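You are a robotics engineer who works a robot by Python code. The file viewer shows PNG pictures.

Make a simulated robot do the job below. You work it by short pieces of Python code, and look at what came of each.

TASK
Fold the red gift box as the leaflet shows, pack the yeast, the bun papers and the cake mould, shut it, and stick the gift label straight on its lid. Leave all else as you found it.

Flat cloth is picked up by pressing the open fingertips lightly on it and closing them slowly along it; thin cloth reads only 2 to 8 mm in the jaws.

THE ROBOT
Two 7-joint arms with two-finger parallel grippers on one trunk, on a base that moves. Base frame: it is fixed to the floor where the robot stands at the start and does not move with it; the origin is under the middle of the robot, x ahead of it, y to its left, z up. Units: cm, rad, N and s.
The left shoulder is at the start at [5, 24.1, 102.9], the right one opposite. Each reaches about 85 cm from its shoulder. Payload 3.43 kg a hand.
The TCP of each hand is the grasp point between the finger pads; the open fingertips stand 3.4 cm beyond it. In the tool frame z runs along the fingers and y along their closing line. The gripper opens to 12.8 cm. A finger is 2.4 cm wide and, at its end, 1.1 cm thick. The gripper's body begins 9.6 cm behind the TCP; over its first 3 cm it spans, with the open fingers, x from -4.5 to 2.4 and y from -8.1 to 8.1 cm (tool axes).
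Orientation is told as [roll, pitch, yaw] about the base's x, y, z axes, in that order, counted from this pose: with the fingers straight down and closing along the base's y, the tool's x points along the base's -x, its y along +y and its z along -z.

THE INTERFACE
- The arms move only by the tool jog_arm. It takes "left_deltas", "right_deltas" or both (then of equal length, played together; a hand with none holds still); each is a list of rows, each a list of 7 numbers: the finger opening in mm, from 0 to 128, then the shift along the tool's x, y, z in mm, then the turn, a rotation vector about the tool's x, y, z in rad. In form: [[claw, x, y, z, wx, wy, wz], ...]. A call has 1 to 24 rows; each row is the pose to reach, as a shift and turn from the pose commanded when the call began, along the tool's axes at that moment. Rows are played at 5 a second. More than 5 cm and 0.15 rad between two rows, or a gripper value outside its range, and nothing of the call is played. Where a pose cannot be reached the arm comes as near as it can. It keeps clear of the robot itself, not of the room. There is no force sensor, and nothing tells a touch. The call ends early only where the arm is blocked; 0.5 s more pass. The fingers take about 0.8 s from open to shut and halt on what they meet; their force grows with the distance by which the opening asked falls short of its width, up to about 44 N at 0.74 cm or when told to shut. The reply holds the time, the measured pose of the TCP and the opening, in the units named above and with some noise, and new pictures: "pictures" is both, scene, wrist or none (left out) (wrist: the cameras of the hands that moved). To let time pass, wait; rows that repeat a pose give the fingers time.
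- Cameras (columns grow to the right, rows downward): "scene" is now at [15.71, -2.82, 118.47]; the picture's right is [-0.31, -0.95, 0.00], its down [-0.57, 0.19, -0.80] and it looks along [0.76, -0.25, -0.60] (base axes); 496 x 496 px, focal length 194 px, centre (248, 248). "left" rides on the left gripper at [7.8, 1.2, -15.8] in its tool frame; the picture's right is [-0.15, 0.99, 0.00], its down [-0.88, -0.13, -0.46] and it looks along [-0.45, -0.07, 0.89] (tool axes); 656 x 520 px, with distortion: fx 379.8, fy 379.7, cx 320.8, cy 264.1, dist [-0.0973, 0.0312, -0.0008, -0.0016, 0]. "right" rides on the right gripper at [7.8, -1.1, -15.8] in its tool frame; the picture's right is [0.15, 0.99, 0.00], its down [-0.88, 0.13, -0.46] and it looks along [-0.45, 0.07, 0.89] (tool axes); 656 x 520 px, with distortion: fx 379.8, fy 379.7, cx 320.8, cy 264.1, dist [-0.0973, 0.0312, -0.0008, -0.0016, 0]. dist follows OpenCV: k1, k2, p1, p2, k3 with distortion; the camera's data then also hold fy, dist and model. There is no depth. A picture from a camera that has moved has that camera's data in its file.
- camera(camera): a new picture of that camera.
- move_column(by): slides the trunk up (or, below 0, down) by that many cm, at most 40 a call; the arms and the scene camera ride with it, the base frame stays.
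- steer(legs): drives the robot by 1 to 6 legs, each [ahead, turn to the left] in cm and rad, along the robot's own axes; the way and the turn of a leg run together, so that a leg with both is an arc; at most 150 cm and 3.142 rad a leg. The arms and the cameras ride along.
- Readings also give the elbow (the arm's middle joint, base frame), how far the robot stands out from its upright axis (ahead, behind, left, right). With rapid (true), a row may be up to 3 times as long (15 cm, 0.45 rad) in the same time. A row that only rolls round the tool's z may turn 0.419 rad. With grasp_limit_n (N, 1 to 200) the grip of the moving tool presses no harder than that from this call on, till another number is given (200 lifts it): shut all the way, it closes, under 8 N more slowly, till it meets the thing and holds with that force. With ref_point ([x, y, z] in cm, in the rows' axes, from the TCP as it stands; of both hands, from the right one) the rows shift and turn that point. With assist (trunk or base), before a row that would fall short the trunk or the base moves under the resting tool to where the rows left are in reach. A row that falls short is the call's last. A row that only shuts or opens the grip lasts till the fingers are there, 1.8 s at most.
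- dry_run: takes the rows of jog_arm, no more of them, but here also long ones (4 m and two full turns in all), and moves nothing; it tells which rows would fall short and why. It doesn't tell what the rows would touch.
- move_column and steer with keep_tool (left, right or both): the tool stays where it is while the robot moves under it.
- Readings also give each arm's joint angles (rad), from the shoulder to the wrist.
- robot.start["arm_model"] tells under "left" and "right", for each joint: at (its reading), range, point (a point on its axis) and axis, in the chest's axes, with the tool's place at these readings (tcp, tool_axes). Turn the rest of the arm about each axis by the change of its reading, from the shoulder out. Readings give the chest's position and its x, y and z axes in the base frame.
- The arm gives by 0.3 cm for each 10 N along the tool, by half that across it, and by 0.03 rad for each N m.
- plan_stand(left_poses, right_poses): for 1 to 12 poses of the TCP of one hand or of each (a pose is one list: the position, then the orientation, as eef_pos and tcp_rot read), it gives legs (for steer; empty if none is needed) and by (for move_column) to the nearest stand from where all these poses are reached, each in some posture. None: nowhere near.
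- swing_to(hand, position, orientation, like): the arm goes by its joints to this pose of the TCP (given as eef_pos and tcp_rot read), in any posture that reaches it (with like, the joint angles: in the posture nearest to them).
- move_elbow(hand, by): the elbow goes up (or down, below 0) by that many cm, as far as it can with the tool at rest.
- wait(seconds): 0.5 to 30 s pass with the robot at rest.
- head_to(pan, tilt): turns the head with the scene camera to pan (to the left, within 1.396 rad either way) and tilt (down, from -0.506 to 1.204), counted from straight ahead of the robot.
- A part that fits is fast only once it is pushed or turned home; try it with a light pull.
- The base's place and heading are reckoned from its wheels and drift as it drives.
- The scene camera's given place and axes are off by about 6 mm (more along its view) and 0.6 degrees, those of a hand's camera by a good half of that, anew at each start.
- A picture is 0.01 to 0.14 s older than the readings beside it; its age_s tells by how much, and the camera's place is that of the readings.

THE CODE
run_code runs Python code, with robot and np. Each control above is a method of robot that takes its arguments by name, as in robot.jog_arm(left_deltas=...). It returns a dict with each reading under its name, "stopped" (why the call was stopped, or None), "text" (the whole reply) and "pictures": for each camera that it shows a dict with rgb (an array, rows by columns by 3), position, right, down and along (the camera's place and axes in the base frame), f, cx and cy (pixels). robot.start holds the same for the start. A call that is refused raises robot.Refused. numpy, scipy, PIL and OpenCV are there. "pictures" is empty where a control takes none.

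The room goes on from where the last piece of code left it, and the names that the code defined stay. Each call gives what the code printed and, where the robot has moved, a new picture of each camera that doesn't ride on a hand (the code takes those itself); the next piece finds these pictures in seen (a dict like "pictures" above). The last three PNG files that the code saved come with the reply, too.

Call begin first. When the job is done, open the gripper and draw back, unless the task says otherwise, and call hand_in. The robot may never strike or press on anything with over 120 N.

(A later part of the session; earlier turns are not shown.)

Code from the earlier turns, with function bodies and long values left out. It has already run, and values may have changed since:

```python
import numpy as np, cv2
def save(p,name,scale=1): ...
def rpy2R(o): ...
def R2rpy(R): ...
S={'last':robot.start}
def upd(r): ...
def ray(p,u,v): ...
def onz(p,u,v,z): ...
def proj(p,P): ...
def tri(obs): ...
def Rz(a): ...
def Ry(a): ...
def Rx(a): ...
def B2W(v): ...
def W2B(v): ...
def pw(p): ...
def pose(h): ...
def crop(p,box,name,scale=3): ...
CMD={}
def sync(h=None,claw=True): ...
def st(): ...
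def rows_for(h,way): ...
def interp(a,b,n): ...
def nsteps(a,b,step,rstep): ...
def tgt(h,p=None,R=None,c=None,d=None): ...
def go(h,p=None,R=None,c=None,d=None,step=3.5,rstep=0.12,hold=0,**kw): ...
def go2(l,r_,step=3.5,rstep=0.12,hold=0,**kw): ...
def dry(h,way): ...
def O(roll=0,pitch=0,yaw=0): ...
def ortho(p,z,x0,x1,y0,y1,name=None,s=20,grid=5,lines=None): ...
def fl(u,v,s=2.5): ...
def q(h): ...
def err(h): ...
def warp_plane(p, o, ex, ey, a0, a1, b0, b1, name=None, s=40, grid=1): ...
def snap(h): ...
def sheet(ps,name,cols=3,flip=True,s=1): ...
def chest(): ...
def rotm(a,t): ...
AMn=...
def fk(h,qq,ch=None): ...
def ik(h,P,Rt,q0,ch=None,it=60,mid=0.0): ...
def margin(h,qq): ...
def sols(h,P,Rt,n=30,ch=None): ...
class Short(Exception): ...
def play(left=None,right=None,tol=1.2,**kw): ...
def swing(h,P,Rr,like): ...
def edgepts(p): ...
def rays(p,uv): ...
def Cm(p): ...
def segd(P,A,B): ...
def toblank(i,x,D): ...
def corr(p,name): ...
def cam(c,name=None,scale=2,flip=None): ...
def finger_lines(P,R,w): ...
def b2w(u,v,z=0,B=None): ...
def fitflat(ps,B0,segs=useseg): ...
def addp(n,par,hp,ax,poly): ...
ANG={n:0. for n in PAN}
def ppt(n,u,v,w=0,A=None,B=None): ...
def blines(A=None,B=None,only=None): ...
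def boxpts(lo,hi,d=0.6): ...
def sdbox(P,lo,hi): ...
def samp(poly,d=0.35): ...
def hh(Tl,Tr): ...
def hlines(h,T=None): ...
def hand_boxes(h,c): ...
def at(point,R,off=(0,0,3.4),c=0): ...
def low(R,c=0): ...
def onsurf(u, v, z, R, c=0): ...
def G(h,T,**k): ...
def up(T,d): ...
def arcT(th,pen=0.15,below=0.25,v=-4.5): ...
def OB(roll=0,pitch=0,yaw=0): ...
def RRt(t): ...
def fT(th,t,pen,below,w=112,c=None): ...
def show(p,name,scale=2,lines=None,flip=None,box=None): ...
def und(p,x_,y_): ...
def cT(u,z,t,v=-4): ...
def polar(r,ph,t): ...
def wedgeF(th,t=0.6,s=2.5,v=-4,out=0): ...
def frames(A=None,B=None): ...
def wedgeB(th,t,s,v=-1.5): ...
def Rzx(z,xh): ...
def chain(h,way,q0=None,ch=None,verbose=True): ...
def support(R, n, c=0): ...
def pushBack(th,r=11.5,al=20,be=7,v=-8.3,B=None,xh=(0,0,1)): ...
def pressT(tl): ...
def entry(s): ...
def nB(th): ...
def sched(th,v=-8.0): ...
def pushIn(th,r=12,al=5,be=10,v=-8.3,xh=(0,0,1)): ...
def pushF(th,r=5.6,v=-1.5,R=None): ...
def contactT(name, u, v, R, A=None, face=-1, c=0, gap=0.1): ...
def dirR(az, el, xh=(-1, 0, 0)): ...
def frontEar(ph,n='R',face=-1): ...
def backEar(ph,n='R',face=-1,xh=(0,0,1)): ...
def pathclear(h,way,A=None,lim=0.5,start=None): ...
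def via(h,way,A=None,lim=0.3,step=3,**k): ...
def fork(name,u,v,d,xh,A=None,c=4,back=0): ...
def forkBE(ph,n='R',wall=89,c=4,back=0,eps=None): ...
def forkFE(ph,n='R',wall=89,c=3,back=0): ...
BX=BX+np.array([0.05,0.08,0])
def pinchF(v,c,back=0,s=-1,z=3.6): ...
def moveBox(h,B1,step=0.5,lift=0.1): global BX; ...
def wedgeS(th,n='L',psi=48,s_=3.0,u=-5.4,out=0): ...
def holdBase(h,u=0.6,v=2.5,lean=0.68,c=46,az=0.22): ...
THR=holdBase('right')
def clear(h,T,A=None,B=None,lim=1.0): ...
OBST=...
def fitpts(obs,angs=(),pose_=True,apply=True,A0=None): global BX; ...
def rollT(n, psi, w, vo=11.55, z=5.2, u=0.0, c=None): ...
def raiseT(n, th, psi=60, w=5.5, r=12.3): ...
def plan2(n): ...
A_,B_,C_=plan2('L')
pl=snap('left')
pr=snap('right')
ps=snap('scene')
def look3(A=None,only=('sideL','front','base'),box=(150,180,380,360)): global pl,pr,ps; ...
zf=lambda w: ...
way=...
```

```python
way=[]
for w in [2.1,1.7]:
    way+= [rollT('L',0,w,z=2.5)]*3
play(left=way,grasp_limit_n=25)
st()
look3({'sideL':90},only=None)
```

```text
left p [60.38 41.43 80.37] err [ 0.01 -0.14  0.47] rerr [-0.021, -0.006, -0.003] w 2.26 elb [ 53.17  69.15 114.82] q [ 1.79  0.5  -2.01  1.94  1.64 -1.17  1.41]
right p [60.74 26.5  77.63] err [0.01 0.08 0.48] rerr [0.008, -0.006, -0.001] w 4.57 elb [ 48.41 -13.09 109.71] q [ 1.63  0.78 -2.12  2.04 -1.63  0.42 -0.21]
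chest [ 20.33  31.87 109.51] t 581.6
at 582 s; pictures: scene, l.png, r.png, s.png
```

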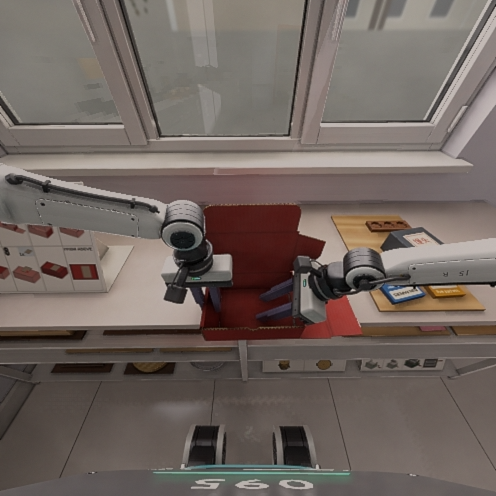

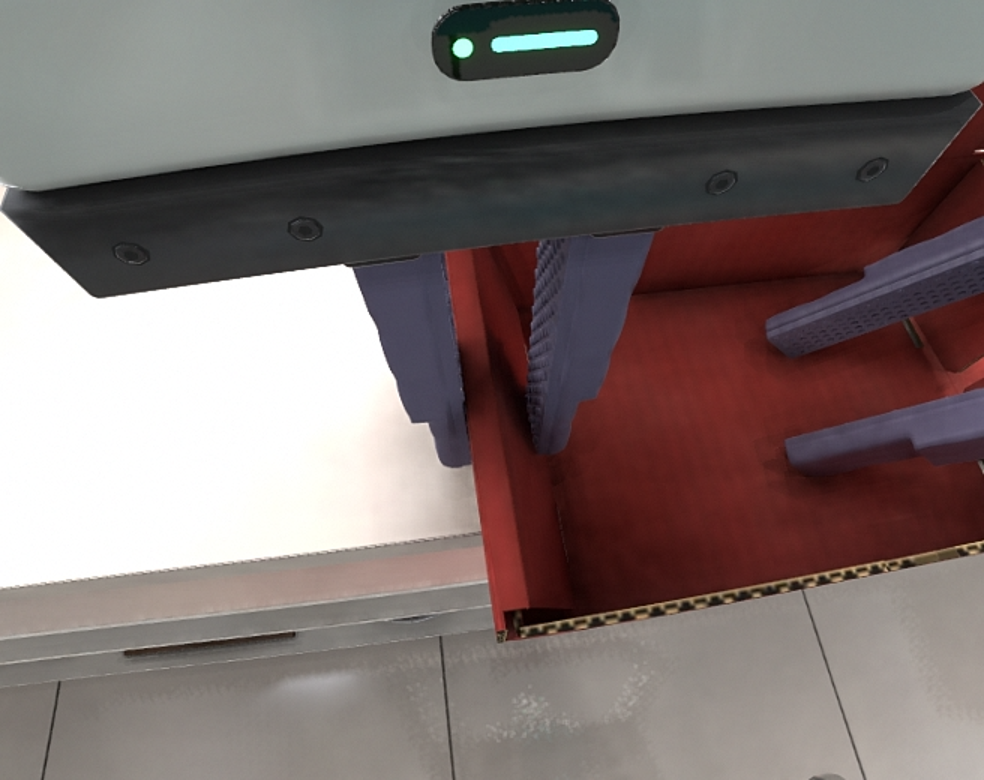

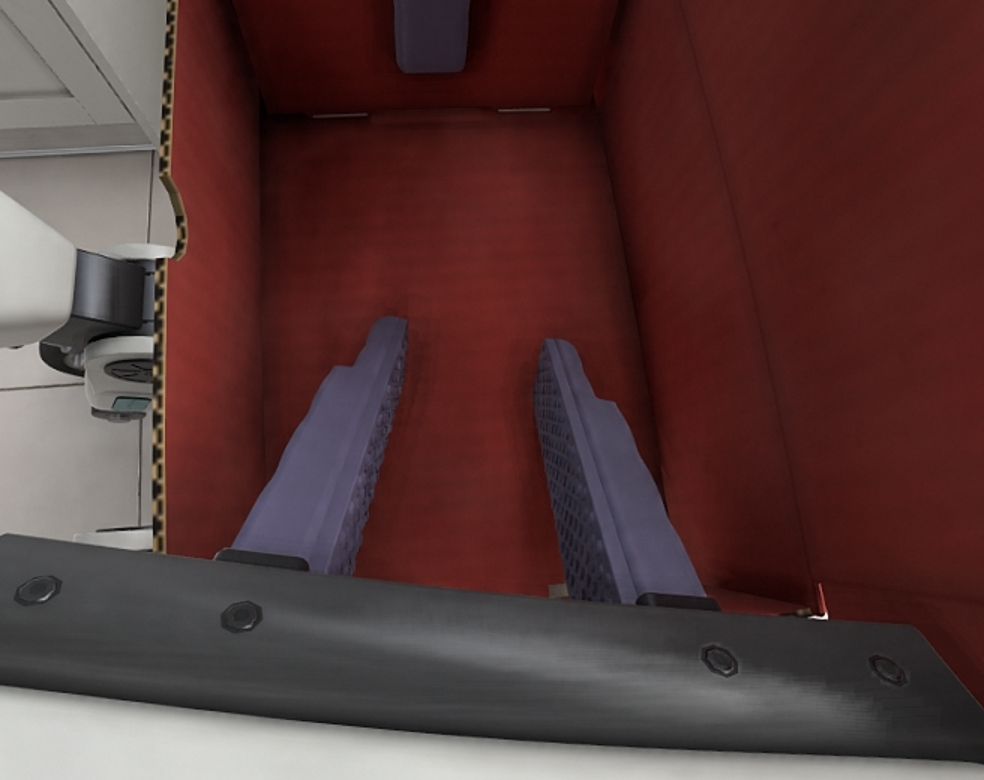

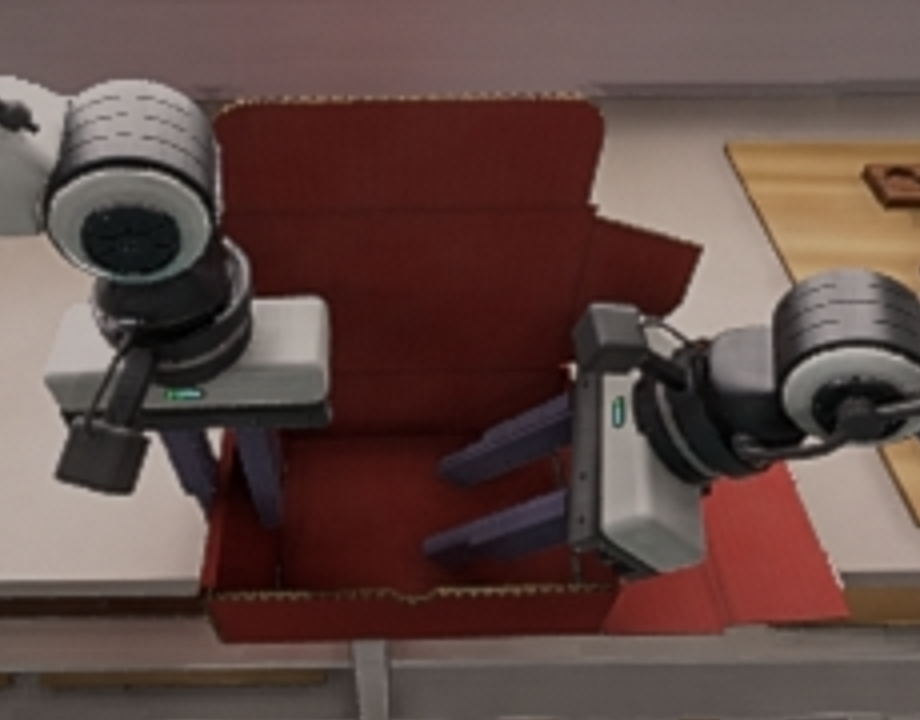

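```python
for psi,w in [(2,2.0),(4,1.6),(2,1.6),(0,1.6),(-2,1.5),(2,1.4),(4,1.3)]:
    wm=float(S['left_gripper']) if 'left_gripper' in S else None
    play(left=[rollT('L',psi,w,z=2.5,c=6)]*2)
    print(psi,end=' '); st()
look3({'sideL':90},only=None)
```

```text
2 left p [60.38 41.67 80.3 ] err [0.01 0.12 0.37] rerr [-0.007, -0.005, -0.002] w 2.0 elb [ 52.82  69.71 114.73] q [ 1.79  0.52 -2.01  1.95  1.64 -1.16  1.4 ]
right p [60.73 26.51 77.63] err [0.01 0.09 0.48] rerr [0.008, -0.006, -0.001] w 4.57 elb [ 48.41 -13.09 109.71] q [ 1.63  0.78 -2.12  2.03 -1.63  0.42 -0.21]
chest [ 20.3   31.88 109.52] t 583.3
4 left p [60.33 41.71 80.29] err [-0.03 -0.15  0.34] rerr [-0.001, -0.006, -0.003] w 1.79 elb [ 52.7   70.43 114.47] q [ 1.78  0.56 -2.    1.96  1.63 -1.14  1.38]
right p [60.73 26.51 77.63] err [0.01 0.09 0.48] rerr [0.008, -0.006, -0.001] w 4.57 elb [ 48.41 -13.09 109.71] q [ 1.63  0.78 -2.12  2.03 -1.63  0.42 -0.21]
chest [ 20.32  31.87 109.51] t 584.1
2 left p [60.48 41.69 80.3 ] err [ 0.11 -0.05  0.37] rerr [-0.012, -0.003, -0.002] w 1.79 elb [ 53.04  69.94 114.67] q [ 1.78  0.53 -2.    1.95  1.64 -1.16  1.39]
right p [60.73 26.51 77.63] err [0.01 0.09 0.48] rerr [0.008, -0.004, -0.0] w 4.57 elb [ 48.41 -13.09 109.71] q [ 1.63  0.78 -2.12  2.04 -1.63  0.42 -0.21]
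chest [ 20.34  31.88 109.51] t 584.6
0 left p [60.36 41.58 80.41] err [-0.01 -0.04  0.51] rerr [-0.018, -0.004, -0.002] w 1.79 elb [ 53.41  69.22 114.74] q [ 1.79  0.5  -2.01  1.94  1.64 -1.18  1.41]
right p [60.73 26.51 77.63] err [0.01 0.09 0.48] rerr [0.008, -0.006, -0.001] w 4.57 elb [ 48.41 -13.09 109.71] q [ 1.63  0.78 -2.12  2.04 -1.63  0.42 -0.21]
chest [ 20.33  31.88 109.52] t 585.1
-2 left p [60.38 41.45 80.29] err [ 0.   -0.11  0.42] rerr [-0.031, -0.003, -0.004] w 1.8 elb [ 53.67  68.62 114.91] q [ 1.79  0.48 -2.01  1.93  1.64 -1.19  1.42]
right p [60.73 26.51 77.63] err [0.01 0.09 0.48] rerr [0.008, -0.006, -0.001] w 4.57 elb [ 48.41 -13.09 109.71] q [ 1.63  0.78 -2.12  2.04 -1.63  0.42 -0.21]
chest [ 20.31  31.9  109.51] t 585.6
2 left p [60.39 41.93 80.42] err [0.03 0.09 0.5 ] rerr [-0.008, -0.005, -0.003] w 1.47 elb [ 53.05  69.77 114.28] q [ 1.78  0.53 -2.    1.96  1.63 -1.16  1.4 ]
right p [60.73 26.51 77.63] err [0.01 0.09 0.48] rerr [0.008, -0.004, -0.0] w 4.57 elb [ 48.41 -13.09 109.71] q [ 1.63  0.78 -2.12  2.04 -1.63  0.42 -0.2 ]
chest [ 20.34  31.87 109.51] t 586.5
4 left p [60.27 42.1  80.3 ] err [-0.1   0.09  0.36] rerr [-0.002, -0.001, -0.003] w 1.2 elb [ 52.73  70.94 114.49] q [ 1.79  0.56 -2.01  1.96  1.64 -1.13  1.37]
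right p [60.73 26.51 77.63] err [0.01 0.09 0.48] rerr [0.008, -0.004, -0.0] w 4.57 elb [ 48.41 -13.09 109.71] q [ 1.63  0.79 -2.12  2.04 -1.63  0.42 -0.21]
chest [ 20.33  31.89 109.46] t 587.5
at 588 s; pictures: scene, l.png, r.png, s.png
```

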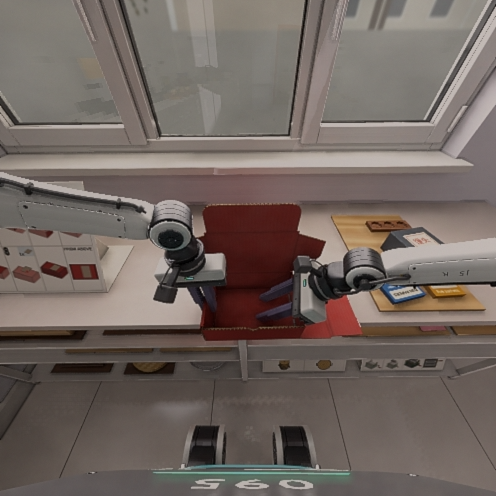

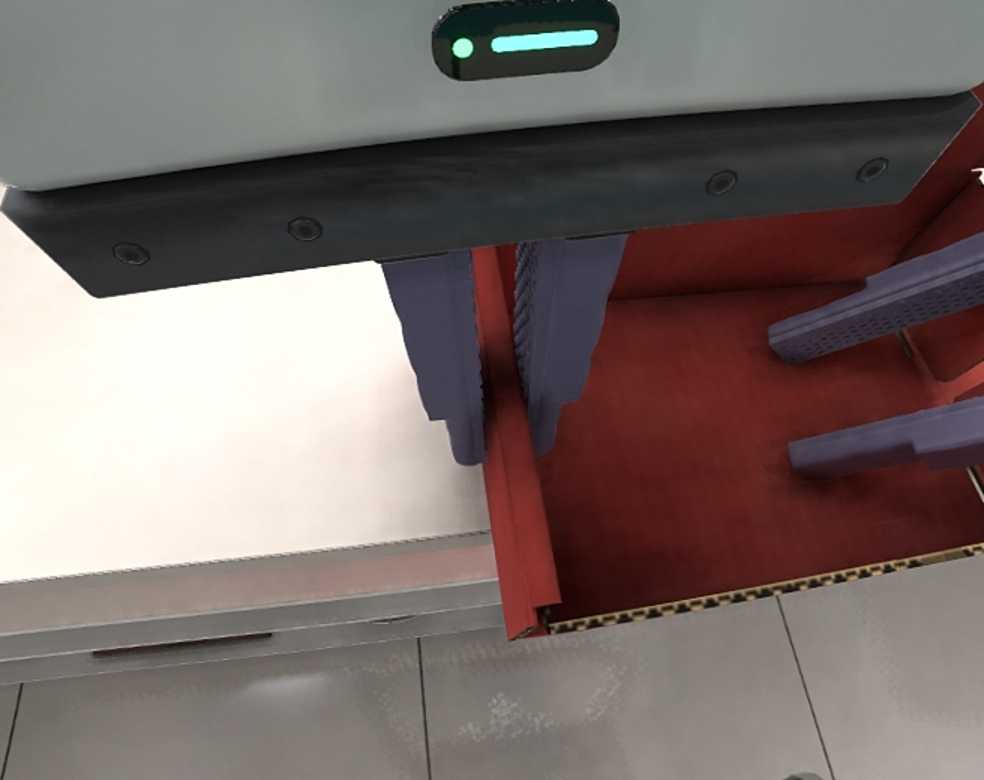

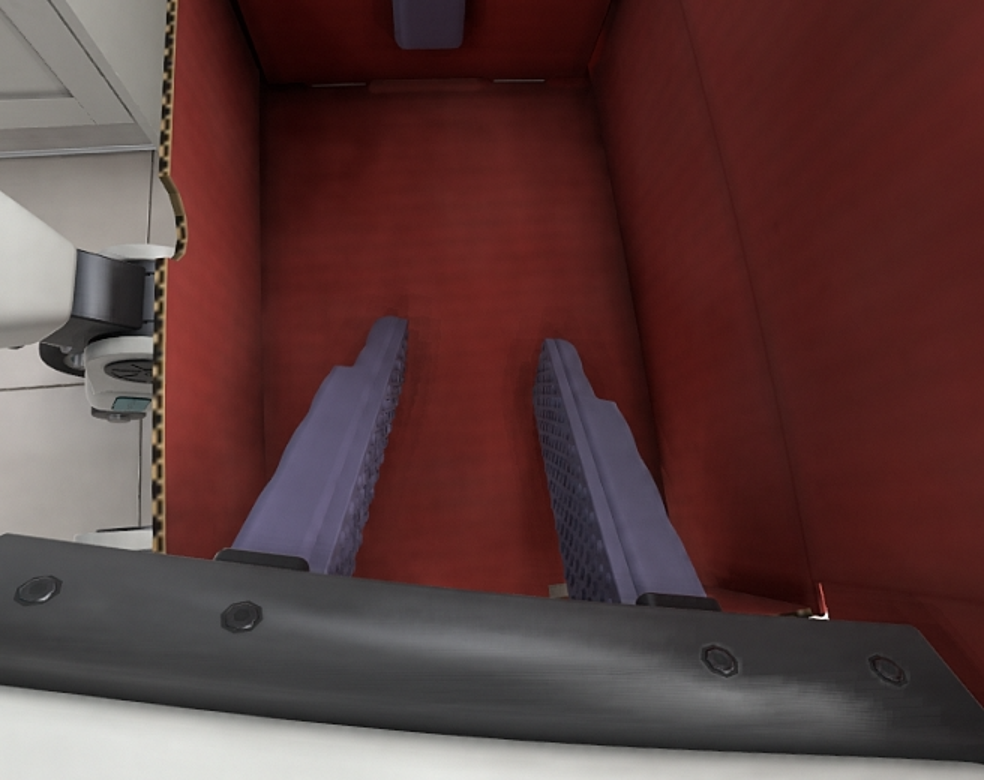

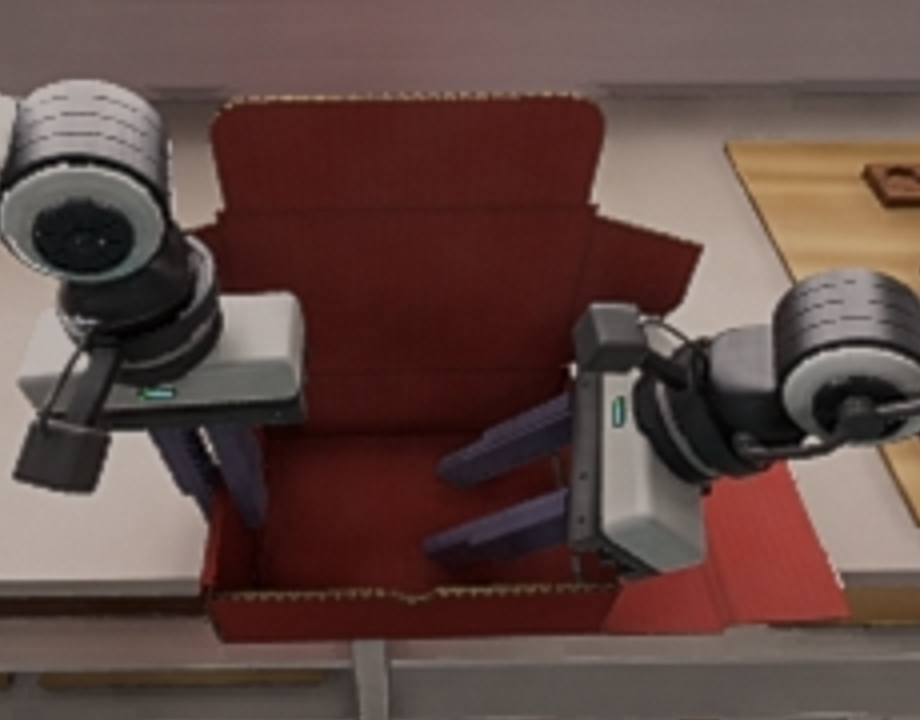

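```python
def wv(h): return round(float(S[h+'_gripper']),2) if h+'_gripper' in S else None
print([k for k in S.keys()])
for psi,w in [(2,1.2),(0,1.2),(-2,1.1),(0,1.0),(2,0.9),(0,0.85)]:
    play(left=[rollT('L',psi,w,z=2.5,c=0,vo=11.48)]*3)
    print(psi,end=' '); st()
look3({'sideL':90},only=None)
```

```text
['last']
2 left p [60.42 41.92 80.15] err [0.05 0.05 0.23] rerr [0.001, -0.002, -0.001] w 1.19 elb [ 53.22  69.9  115.11] q [ 1.79  0.52 -2.02  1.95  1.64 -1.16  1.39]
right p [60.73 26.51 77.63] err [0.01 0.09 0.48] rerr [0.007, -0.004, -0.0] w 4.57 elb [ 48.41 -13.09 109.71] q [ 1.63  0.79 -2.12  2.04 -1.63  0.42 -0.21]
chest [ 20.32  31.91 109.46] t 588.8
0 left p [60.37 41.85 80.3 ] err [0.01 0.09 0.4 ] rerr [-0.011, -0.005, -0.002] w 1.12 elb [ 53.01  69.17 114.81] q [ 1.8   0.5  -2.02  1.94  1.64 -1.18  1.41]
right p [60.73 26.51 77.63] err [0.01 0.09 0.48] rerr [0.008, -0.002, 0.001] w 4.57 elb [ 48.41 -13.09 109.71] q [ 1.63  0.79 -2.12  2.04 -1.63  0.42 -0.21]
chest [ 20.33  31.92 109.46] t 589.5
-2 left p [60.35 41.96 80.2 ] err [-0.02  0.27  0.32] rerr [-0.022, -0.003, -0.003] w 0.93 elb [ 53.36  68.35 115.14] q [ 1.8   0.48 -2.02  1.93  1.65 -1.2   1.42]
right p [60.73 26.51 77.63] err [0.01 0.09 0.48] rerr [0.007, -0.004, -0.0] w 4.57 elb [ 48.41 -13.09 109.71] q [ 1.63  0.79 -2.12  2.04 -1.63  0.42 -0.21]
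chest [ 20.46  32.1  109.4 ] t 590.7
0 left p [60.34 42.   80.18] err [-0.02  0.14  0.28] rerr [0.007, -0.003, -0.003] w 0.91 elb [ 53.32  69.09 114.93] q [ 1.8   0.49 -2.02  1.94  1.64 -1.19  1.41]
right p [60.74 26.5  77.63] err [0.01 0.08 0.48] rerr [0.008, -0.003, -0.0] w 4.57 elb [ 48.41 -13.09 109.71] q [ 1.63  0.79 -2.12  2.04 -1.63  0.42 -0.2 ]
chest [ 20.5   32.06 109.4 ] t 591.6
2 left p [60.34 42.04 80.33] err [-0.02  0.02  0.42] rerr [0.027, -0.003, -0.003] w 0.91 elb [ 53.36  69.53 114.74] q [ 1.79  0.51 -2.02  1.94  1.64 -1.18  1.4 ]
right p [60.74 26.5  77.63] err [0.01 0.08 0.48] rerr [0.009, -0.003, -0.0] w 4.57 elb [ 48.41 -13.09 109.71] q [ 1.63  0.79 -2.12  2.04 -1.63  0.42 -0.2 ]
chest [ 20.4   31.93 109.33] t 592.3
0 left p [60.34 42.   80.33] err [-0.02  0.07  0.43] rerr [0.004, -0.005, -0.002] w 0.91 elb [ 53.21  69.   114.91] q [ 1.8   0.49 -2.02  1.94  1.64 -1.19  1.41]
right p [60.74 26.5  77.63] err [0.01 0.08 0.48] rerr [0.009, -0.003, -0.0] w 4.57 elb [ 48.41 -13.09 109.71] q [ 1.63  0.79 -2.12  2.04 -1.63  0.42 -0.2 ]
chest [ 20.4   31.98 109.33] t 593.0
at 594 s; pictures: scene, l.png, r.png, s.png
```

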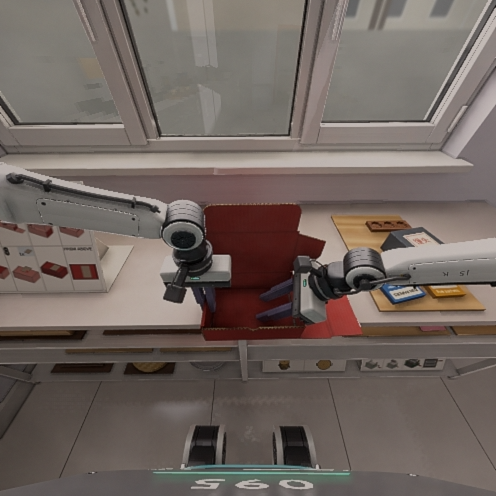

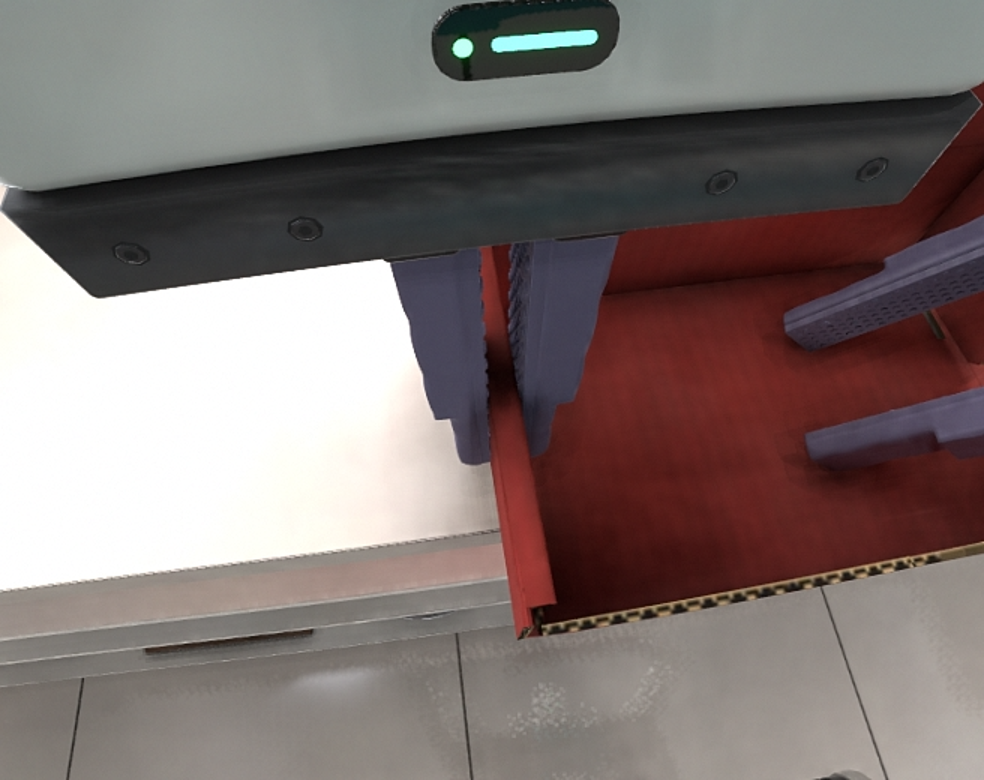

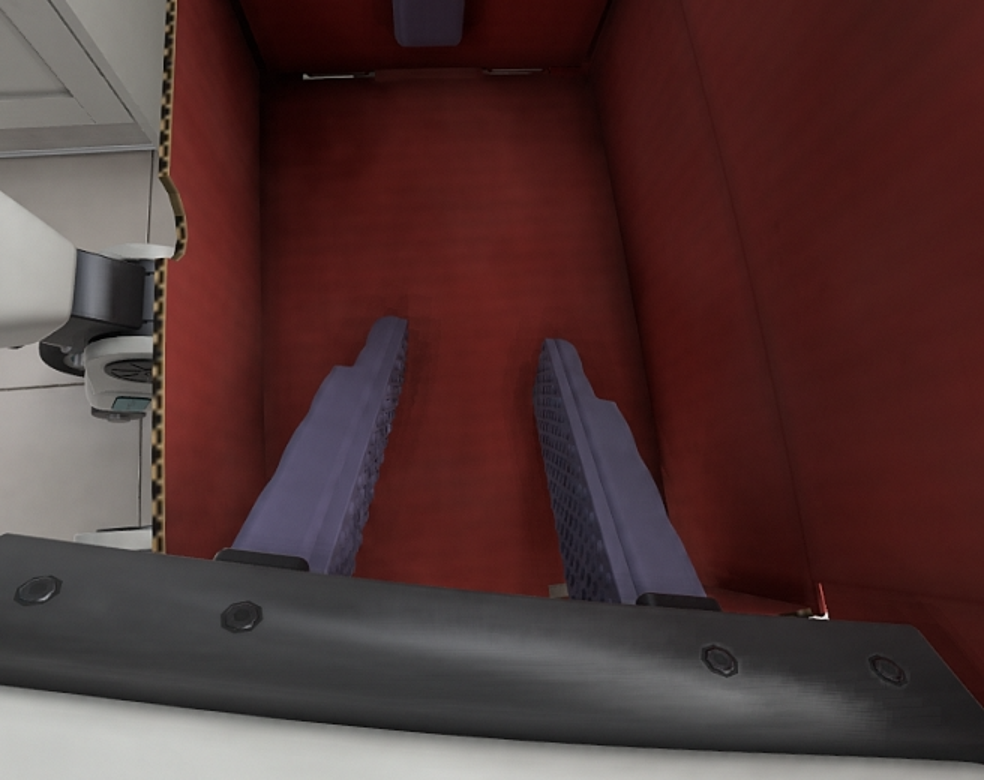

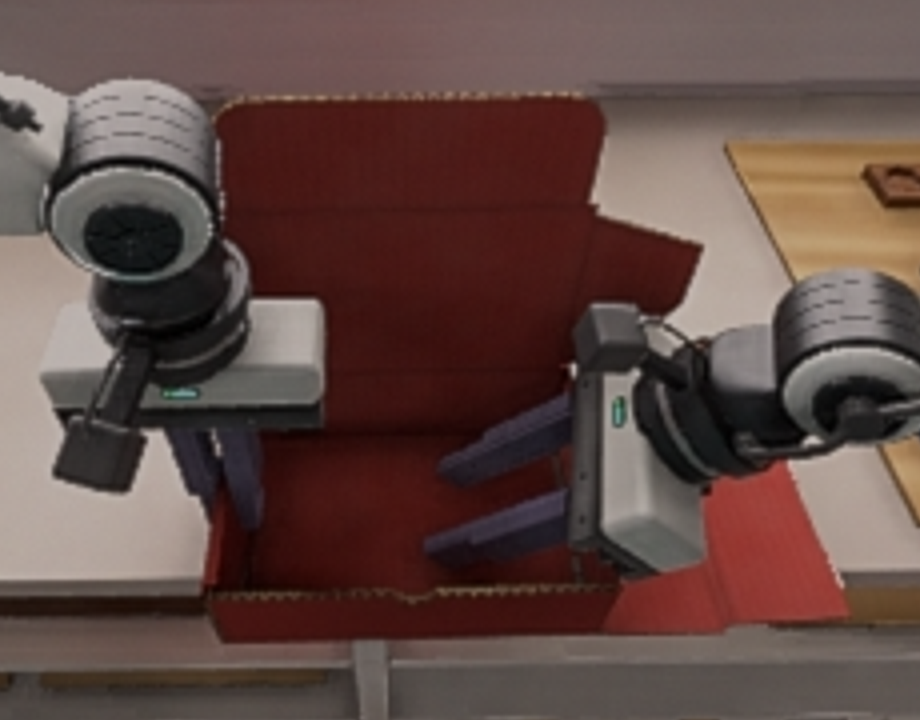

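```python
show(pr,'r0.png',5,box=(160,10,420,90))
play(left=[rollT('L',0,0.9,z=2.5,c=14,vo=11.5)]*3)
play(left=[rollT('L',0,0.9,z=2.5,c=22,vo=11.5)]*3)
st()
pl=snap('left'); pr=snap('right')
show(pr,'r.png',5,box=(160,10,420,90)); show(pl,'l.png',3,box=(200,60,460,380))
```

```text
left p [60.41 41.9  80.  ] err [ 0.04 -0.02  0.1 ] rerr [-0.0, 0.002, -0.003] w 2.25 elb [ 53.67  68.62 114.71] q [ 1.78  0.49 -2.02  1.93  1.64 -1.19  1.4 ]
right p [60.74 26.5  77.63] err [0.01 0.08 0.48] rerr [0.009, -0.003, -0.0] w 4.57 elb [ 48.41 -13.09 109.71] q [ 1.63  0.79 -2.12  2.04 -1.63  0.42 -0.2 ]
chest [ 20.44  31.96 109.33] t 596.5
at 598 s; pictures: scene, r0.png, r.png, l.png
```

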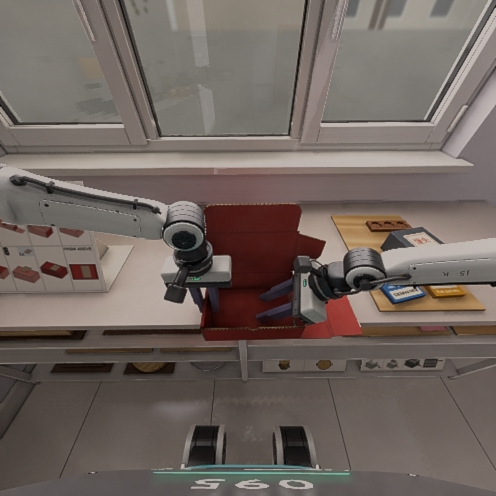

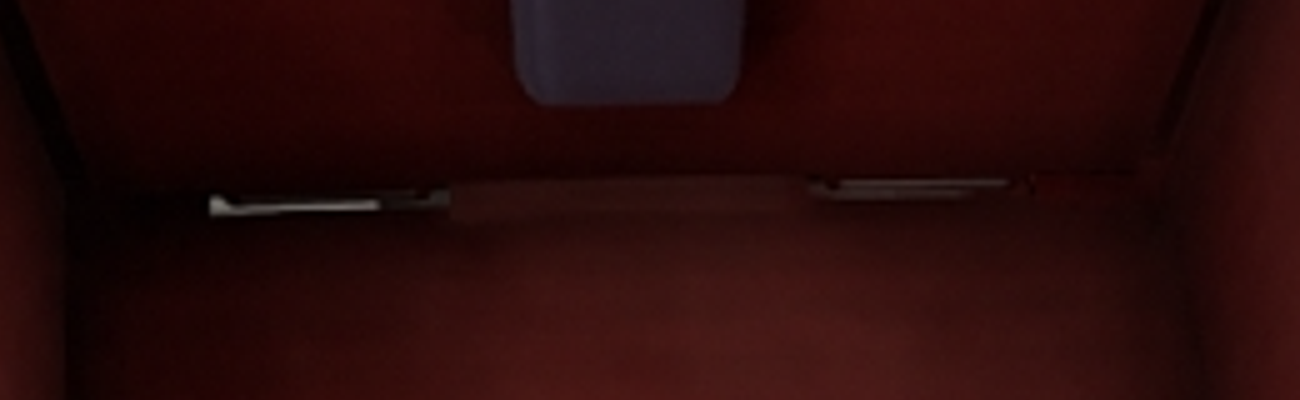

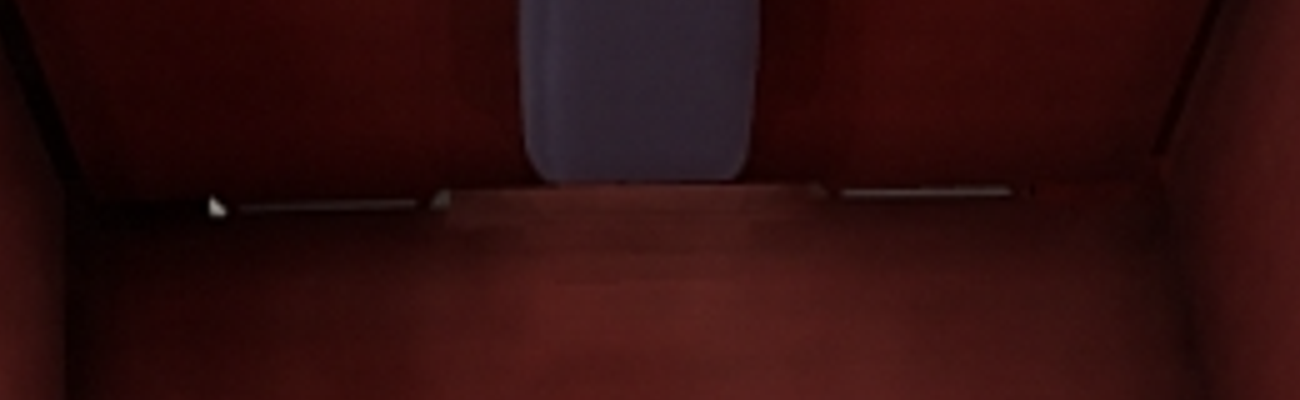

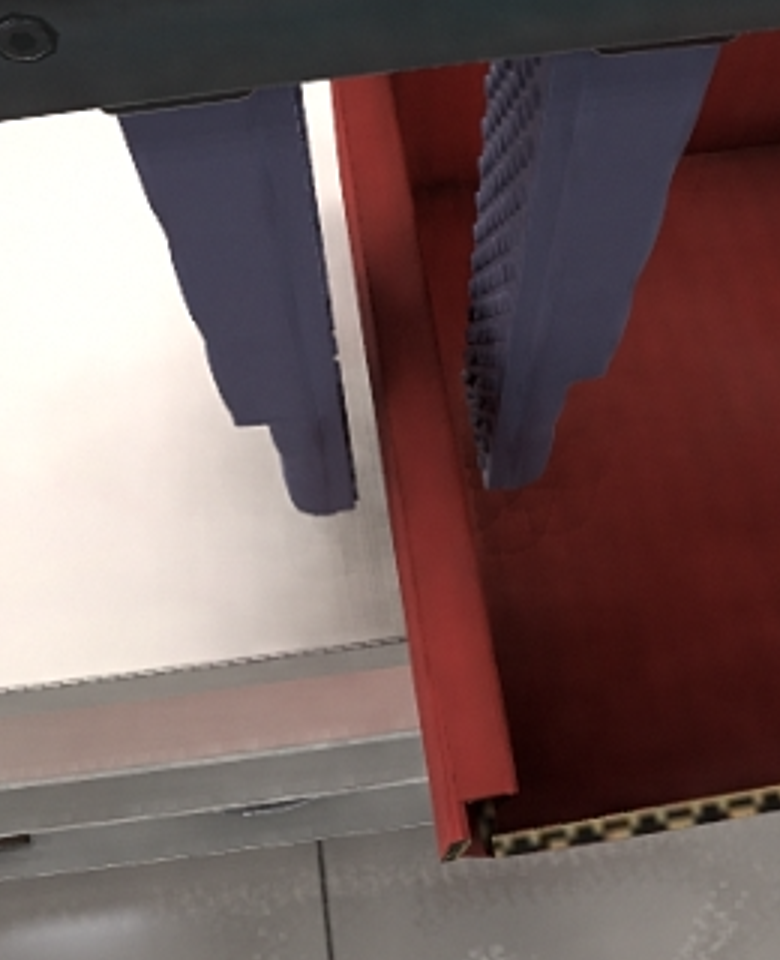

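```python
ANG.update(sideL=90,stripL=90,innerL=90)
print(OBST)
G('right',up(THR,1.0))
G('right',up(THR,(0,-6,7)))
st()
B1=np.array([60.6,36.0,-0.021]); B0=BX.copy()
BX=B1.copy()
for th in [-6,0,10,20,30,42,50,60,70,84]:
    T=wedgeS(th,'R'); print(th,np.round(T[0],1),clear('right',T,{'sideR':max(th,0)},lim=1.5))
T=holdBase('left'); print(clear('left',T,lim=2))
BX=B0.copy()
```

```text
[('table', (56.95, -120, 60), (112, 130, 74.0)), ('leaf1', (66.3, 71.3, 74), (86, 110, 82)), ('leaf2', (70.5, 71.3, 82), (86, 110, 91)), ('leaf3', (76, 71.3, 91), (86, 110, 101)), ('disp', (70, -28.5, 74), (87.5, -13, 83.5)), ('board', (60, -31.5, 74), (103, -2.5, 77.3))]
left p [60.45 41.9  79.98] err [ 0.08 -0.02  0.08] rerr [-0.0, 0.002, -0.003] w 2.25 elb [ 53.67  68.62 114.71] q [ 1.78  0.49 -2.02  1.93  1.64 -1.19  1.4 ]
right p [60.57 20.49 84.28] err [-0.16  0.07 -0.32] rerr [-0.002, 0.006, 0.003] w 4.57 elb [ 42.2  -18.18 111.89] q [ 1.76  1.04 -2.03  2.13 -1.33  0.64 -0.5 ]
chest [ 20.42  32.02 109.36] t 600.1
-6 [54.6  8.  71.7] {'innerR': ('f+', 1.24), 'table': ('F+', 0.74), 'board': ('body', -0.95)}
0 [54.6  7.9 73.4] {'innerR': ('f+', 0.07), 'table': ('F+', 0.76), 'board': ('body', -0.33)}
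10 [54.6  8.2 76.1] {'innerR': ('f+', 0.05), 'table': ('f+', 1.19)}
20 [54.6  8.9 78.8] {'innerR': ('f+', 0.03)}
30 [54.7 10.  81.3] {'innerR': ('f+', 0.01)}
42 [54.7 12.  83.9] {'innerR': ('f+', -0.03)}
50 [54.7 13.2 85.3] {'innerR': ('f+', -0.04)}
60 [54.8 15.  86.5] {'innerR': ('f+', -0.02)}
70 [54.8 17.  87.5] {'innerR': ('f+', -0.01)}
84 [54.9 20.  88.2] {'innerR': ('f+', 0.01)}
{'base': ('f+', 0.0), 'front': ('body', 1.31), 'lid': ('body', 1.31), 'feL': ('body', 1.47), 'beL': ('F-', 0.86), 'wingL': ('body', 1.34), 'sideL': ('F-', 0.79), 'stripL': ('F-', 0.32), 'innerL': ('F-', 0.32), 'table': ('f+', 0.2)}
at 600 s; pictures: scene
```

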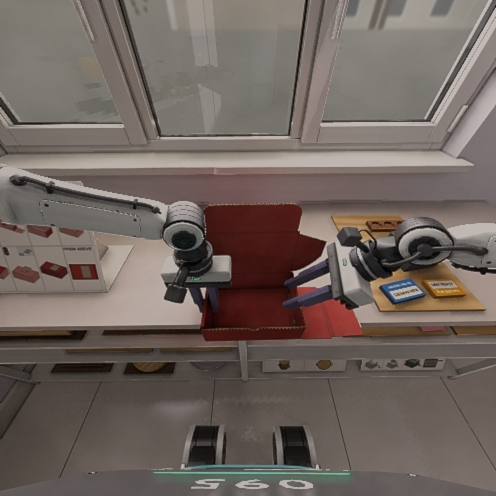

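```python
G('right',up(CMD['right'],(0,-3,4)))
play(left=[rollT('L',0,0.9,z=2.5,c=0,vo=11.5)]*4,grasp_limit_n=12)
st()
moveBox('left',np.array([60.6,38.0,-0.021]))
play(left=[rollT('L',0,0.9,z=2.5,c=24,vo=11.5)]*3)
st()
look3(only=('sideL','front','base','sideR','innerR','lid'),box=(130,180,360,360))
```

```text
left p [60.5  41.92 79.81] err [ 0.13 -0.   -0.09] rerr [-0.0, 0.002, -0.003] w 0.88 elb [ 53.66  68.89 114.87] q [ 1.79  0.49 -2.03  1.93  1.64 -1.17  1.4 ]
right p [60.63 17.7  88.51] err [-0.09  0.28 -0.09] rerr [-0.002, 0.004, 0.002] w 4.57 elb [ 39.03 -19.9  112.75] q [ 1.85  1.15 -1.98  2.14 -1.19  0.78 -0.6 ]
chest [ 20.49  32.06 109.51] t 602.9
left p [60.95 48.99 79.78] err [ 0.12 -0.06 -0.12] rerr [0.002, -0.002, 0.001] w 2.4 elb [ 50.12  74.57 114.27] q [ 1.81  0.71 -2.07  2.    1.6  -1.19  1.23]
right p [60.63 17.7  88.51] err [-0.09  0.28 -0.09] rerr [-0.002, 0.004, 0.002] w 4.57 elb [ 39.03 -19.9  112.75] q [ 1.85  1.15 -1.98  2.14 -1.19  0.78 -0.6 ]
chest [ 20.49  32.06 109.51] t 607.1
at 608 s; pictures: scene, l.png, r.png, s.png
```

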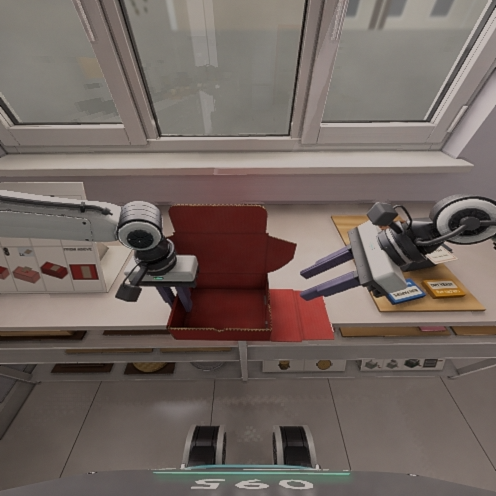

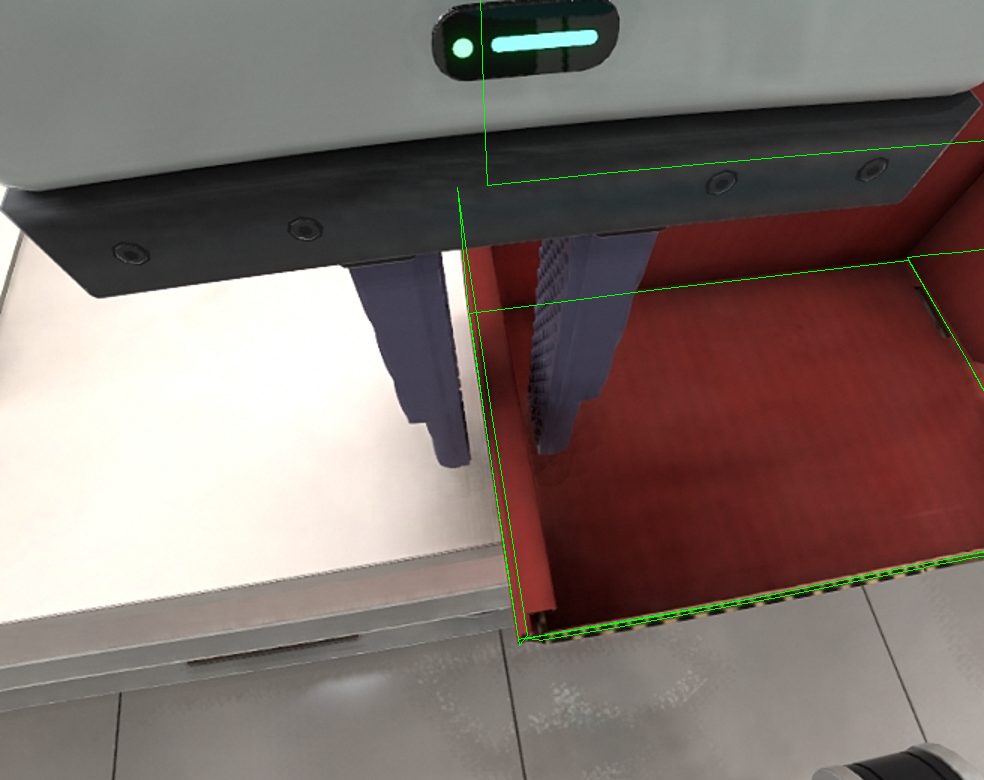

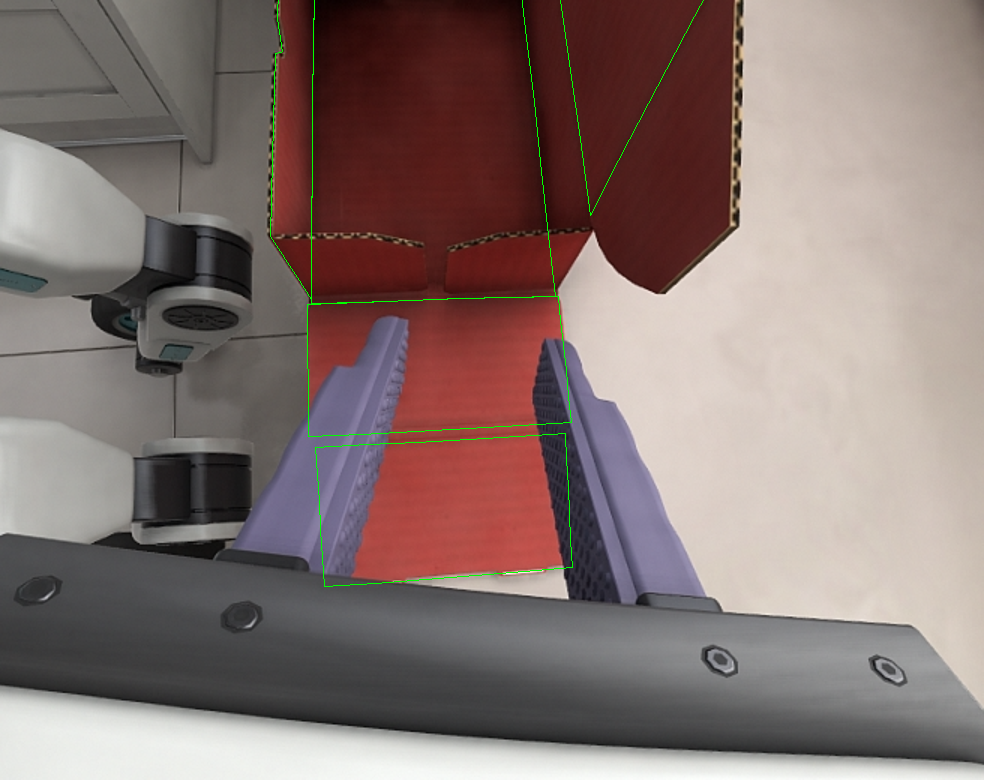

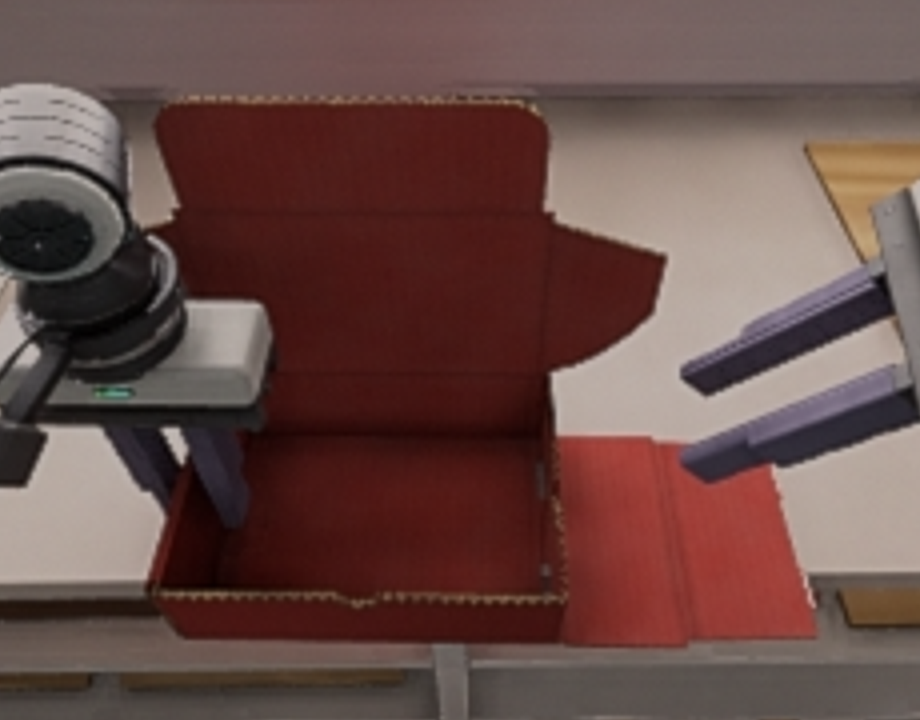

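```python
G('left',up(CMD['left'],7.5))
THL=holdBase('left',v=1.8,lean=0.62)
print(clear('left',THL,lim=2))
print([ (np.round(s[0],2).tolist(),round(s[1],2),np.round(s[2]).tolist()) for s in sols('left',THL[0],THL[1])])
W1=up(CMD['left'],(-7,0,2)); W2=up(THL,(-4,8,11)); W3=up(THL,(0,3,5))
way=[W1,W2,W3]
print(pathclear('left',way,None))
pts=[];cur=CMD['left']
for w_ in way: pts+=interp(cur,w_,nsteps(cur,w_,4,0.14)); cur=w_
print(len(pts),dry('left',pts[:24]))
qq=q('left')
for p_ in pts:
    qq,e,el=ik('left',p_[0],p_[1],qq,mid=0.1); print(np.round(qq,2),round(e,2),np.round(el))
print(AMn['left']['rng'])
```

```text
{'base': ('f-', 0.0), 'front': ('body', 1.15), 'lid': ('body', 1.16), 'feL': ('body', 1.34), 'beL': ('F-', 1.98), 'wingL': ('body', 1.48), 'sideL': ('body', 1.03), 'stripL': ('body', 1.04), 'innerL': ('body', 1.29), 'table': ('f+', 0.2)}
[([1.19, 0.99, -1.56, 2.06, -1.69, 0.81, -0.36], 0.45, [43.0, 81.0, 103.0]), ([0.66, 0.87, -0.92, 2.06, -1.85, 1.15, -0.44], 0.45, [40.0, 79.0, 94.0]), ([0.34, 0.58, -0.46, 2.06, 1.11, -1.51, 2.56], 0.45, [36.0, 72.0, 85.0]), ([-1.12, 2.51, 0.51, 2.06, 2.19, -0.14, 2.42], 0.04, [50.0, 73.0, 119.0])]
((1.19, 'wingL', 'body', 2), (20.97, 'f+', 'f-', 2))
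19 every row is in reach
[ 1.83  0.82 -1.78  2.15  1.71 -1.46  1.29] 0.0 [ 48.  77. 115.]
[ 1.82  0.86 -1.71  2.28  1.73 -1.51  1.38] 0.0 [ 47.  78. 115.]
[ 1.78  0.9  -1.67  2.25  1.75 -1.5   1.45] 0.0 [ 46.  79. 114.]
[ 1.74  0.93 -1.64  2.23  1.77 -1.49  1.53] 0.0 [ 46.  80. 113.]
[ 1.71  0.96 -1.61  2.21  1.79 -1.48  1.6 ] 0.0 [ 45.  80. 112.]
[ 1.67  0.99 -1.58  2.2   1.8  -1.46  1.68] 0.0 [ 44.  81. 111.]
[ 1.63  1.03 -1.54  2.19  1.82 -1.44  1.76] 0.0 [ 44.  81. 111.]
[ 1.59  1.06 -1.51  2.18  1.83 -1.41  1.84] 0.0 [ 43.  82. 110.]
[ 1.54  1.1  -1.48  2.18  1.83 -1.38  1.93] 0.0 [ 42.  83. 109.]
[ 1.5   1.13 -1.44  2.18  1.84 -1.35  2.01] 0.0 [ 41.  83. 109.]
[ 1.46  1.17 -1.41  2.19  1.84 -1.31  2.1 ] 0.0 [ 40.  84. 108.]
[ 1.41  1.21 -1.38  2.2   1.84 -1.26  2.2 ] 0.0 [ 39.  84. 108.]
[ 1.37  1.24 -1.35  2.21  1.84 -1.21  2.29] 0.0 [ 38.  85. 108.]
[ 1.33  1.28 -1.33  2.23  1.83 -1.16  2.39] 0.0 [ 37.  85. 107.]
[ 1.3   1.31 -1.31  2.25  1.82 -1.1   2.5 ] 0.0 [ 35.  86. 107.]
[ 1.27  1.35 -1.3   2.27  1.8  -1.04  2.61] 0.0 [ 34.  86. 107.]
[ 1.22  1.26 -1.31  2.23  1.72 -1.01  2.65] 0.0 [ 37.  85. 106.]
[ 1.16  1.17 -1.31  2.18  1.64 -0.99  2.68] 0.0 [ 39.  84. 105.]
[ 1.09  1.09 -1.28  2.12  1.56 -0.99  2.7 ] 0.0 [ 41.  83. 103.]
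[[-1.15  2.97]
 [-0.4   2.57]
 [-2.57  2.57]
 [ 0.03  2.51]
 [-2.86  2.86]
 [-2.01  2.01]
 [-3.    3.  ]]
at 609 s; pictures: scene
```

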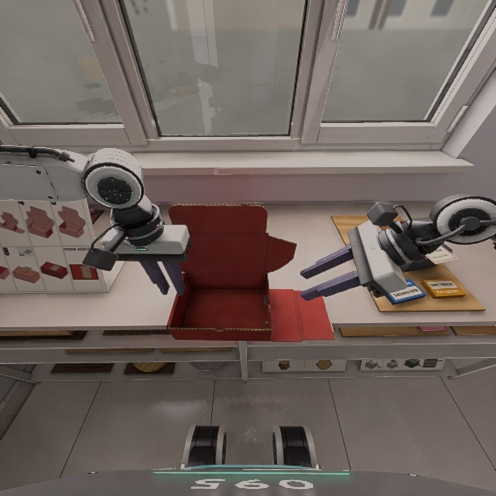

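```python
via('left',[W1,W2,W3,up(THL,1.2)])
st()
look3(only=('sideL','front','base','sideR','innerR','lid'),box=(130,180,360,360))
```

```text
left p [61.26 41.57 78.79] err [ 0.42 -0.15 -0.07] rerr [-0.003, 0.004, 0.002] w 4.59 elb [ 46.28  78.9  111.98] q [ 1.76  0.89 -2.2   2.06  1.68 -0.49  2.78]
right p [60.62 17.71 88.52] err [-0.1   0.29 -0.08] rerr [-0.002, 0.004, 0.001] w 4.57 elb [ 39.16 -19.96 112.64] q [ 1.87  1.15 -2.    2.14 -1.18  0.78 -0.61]
chest [ 20.55  31.93 109.38] t 615.3
at 616 s; pictures: scene, l.png, r.png, s.png
```

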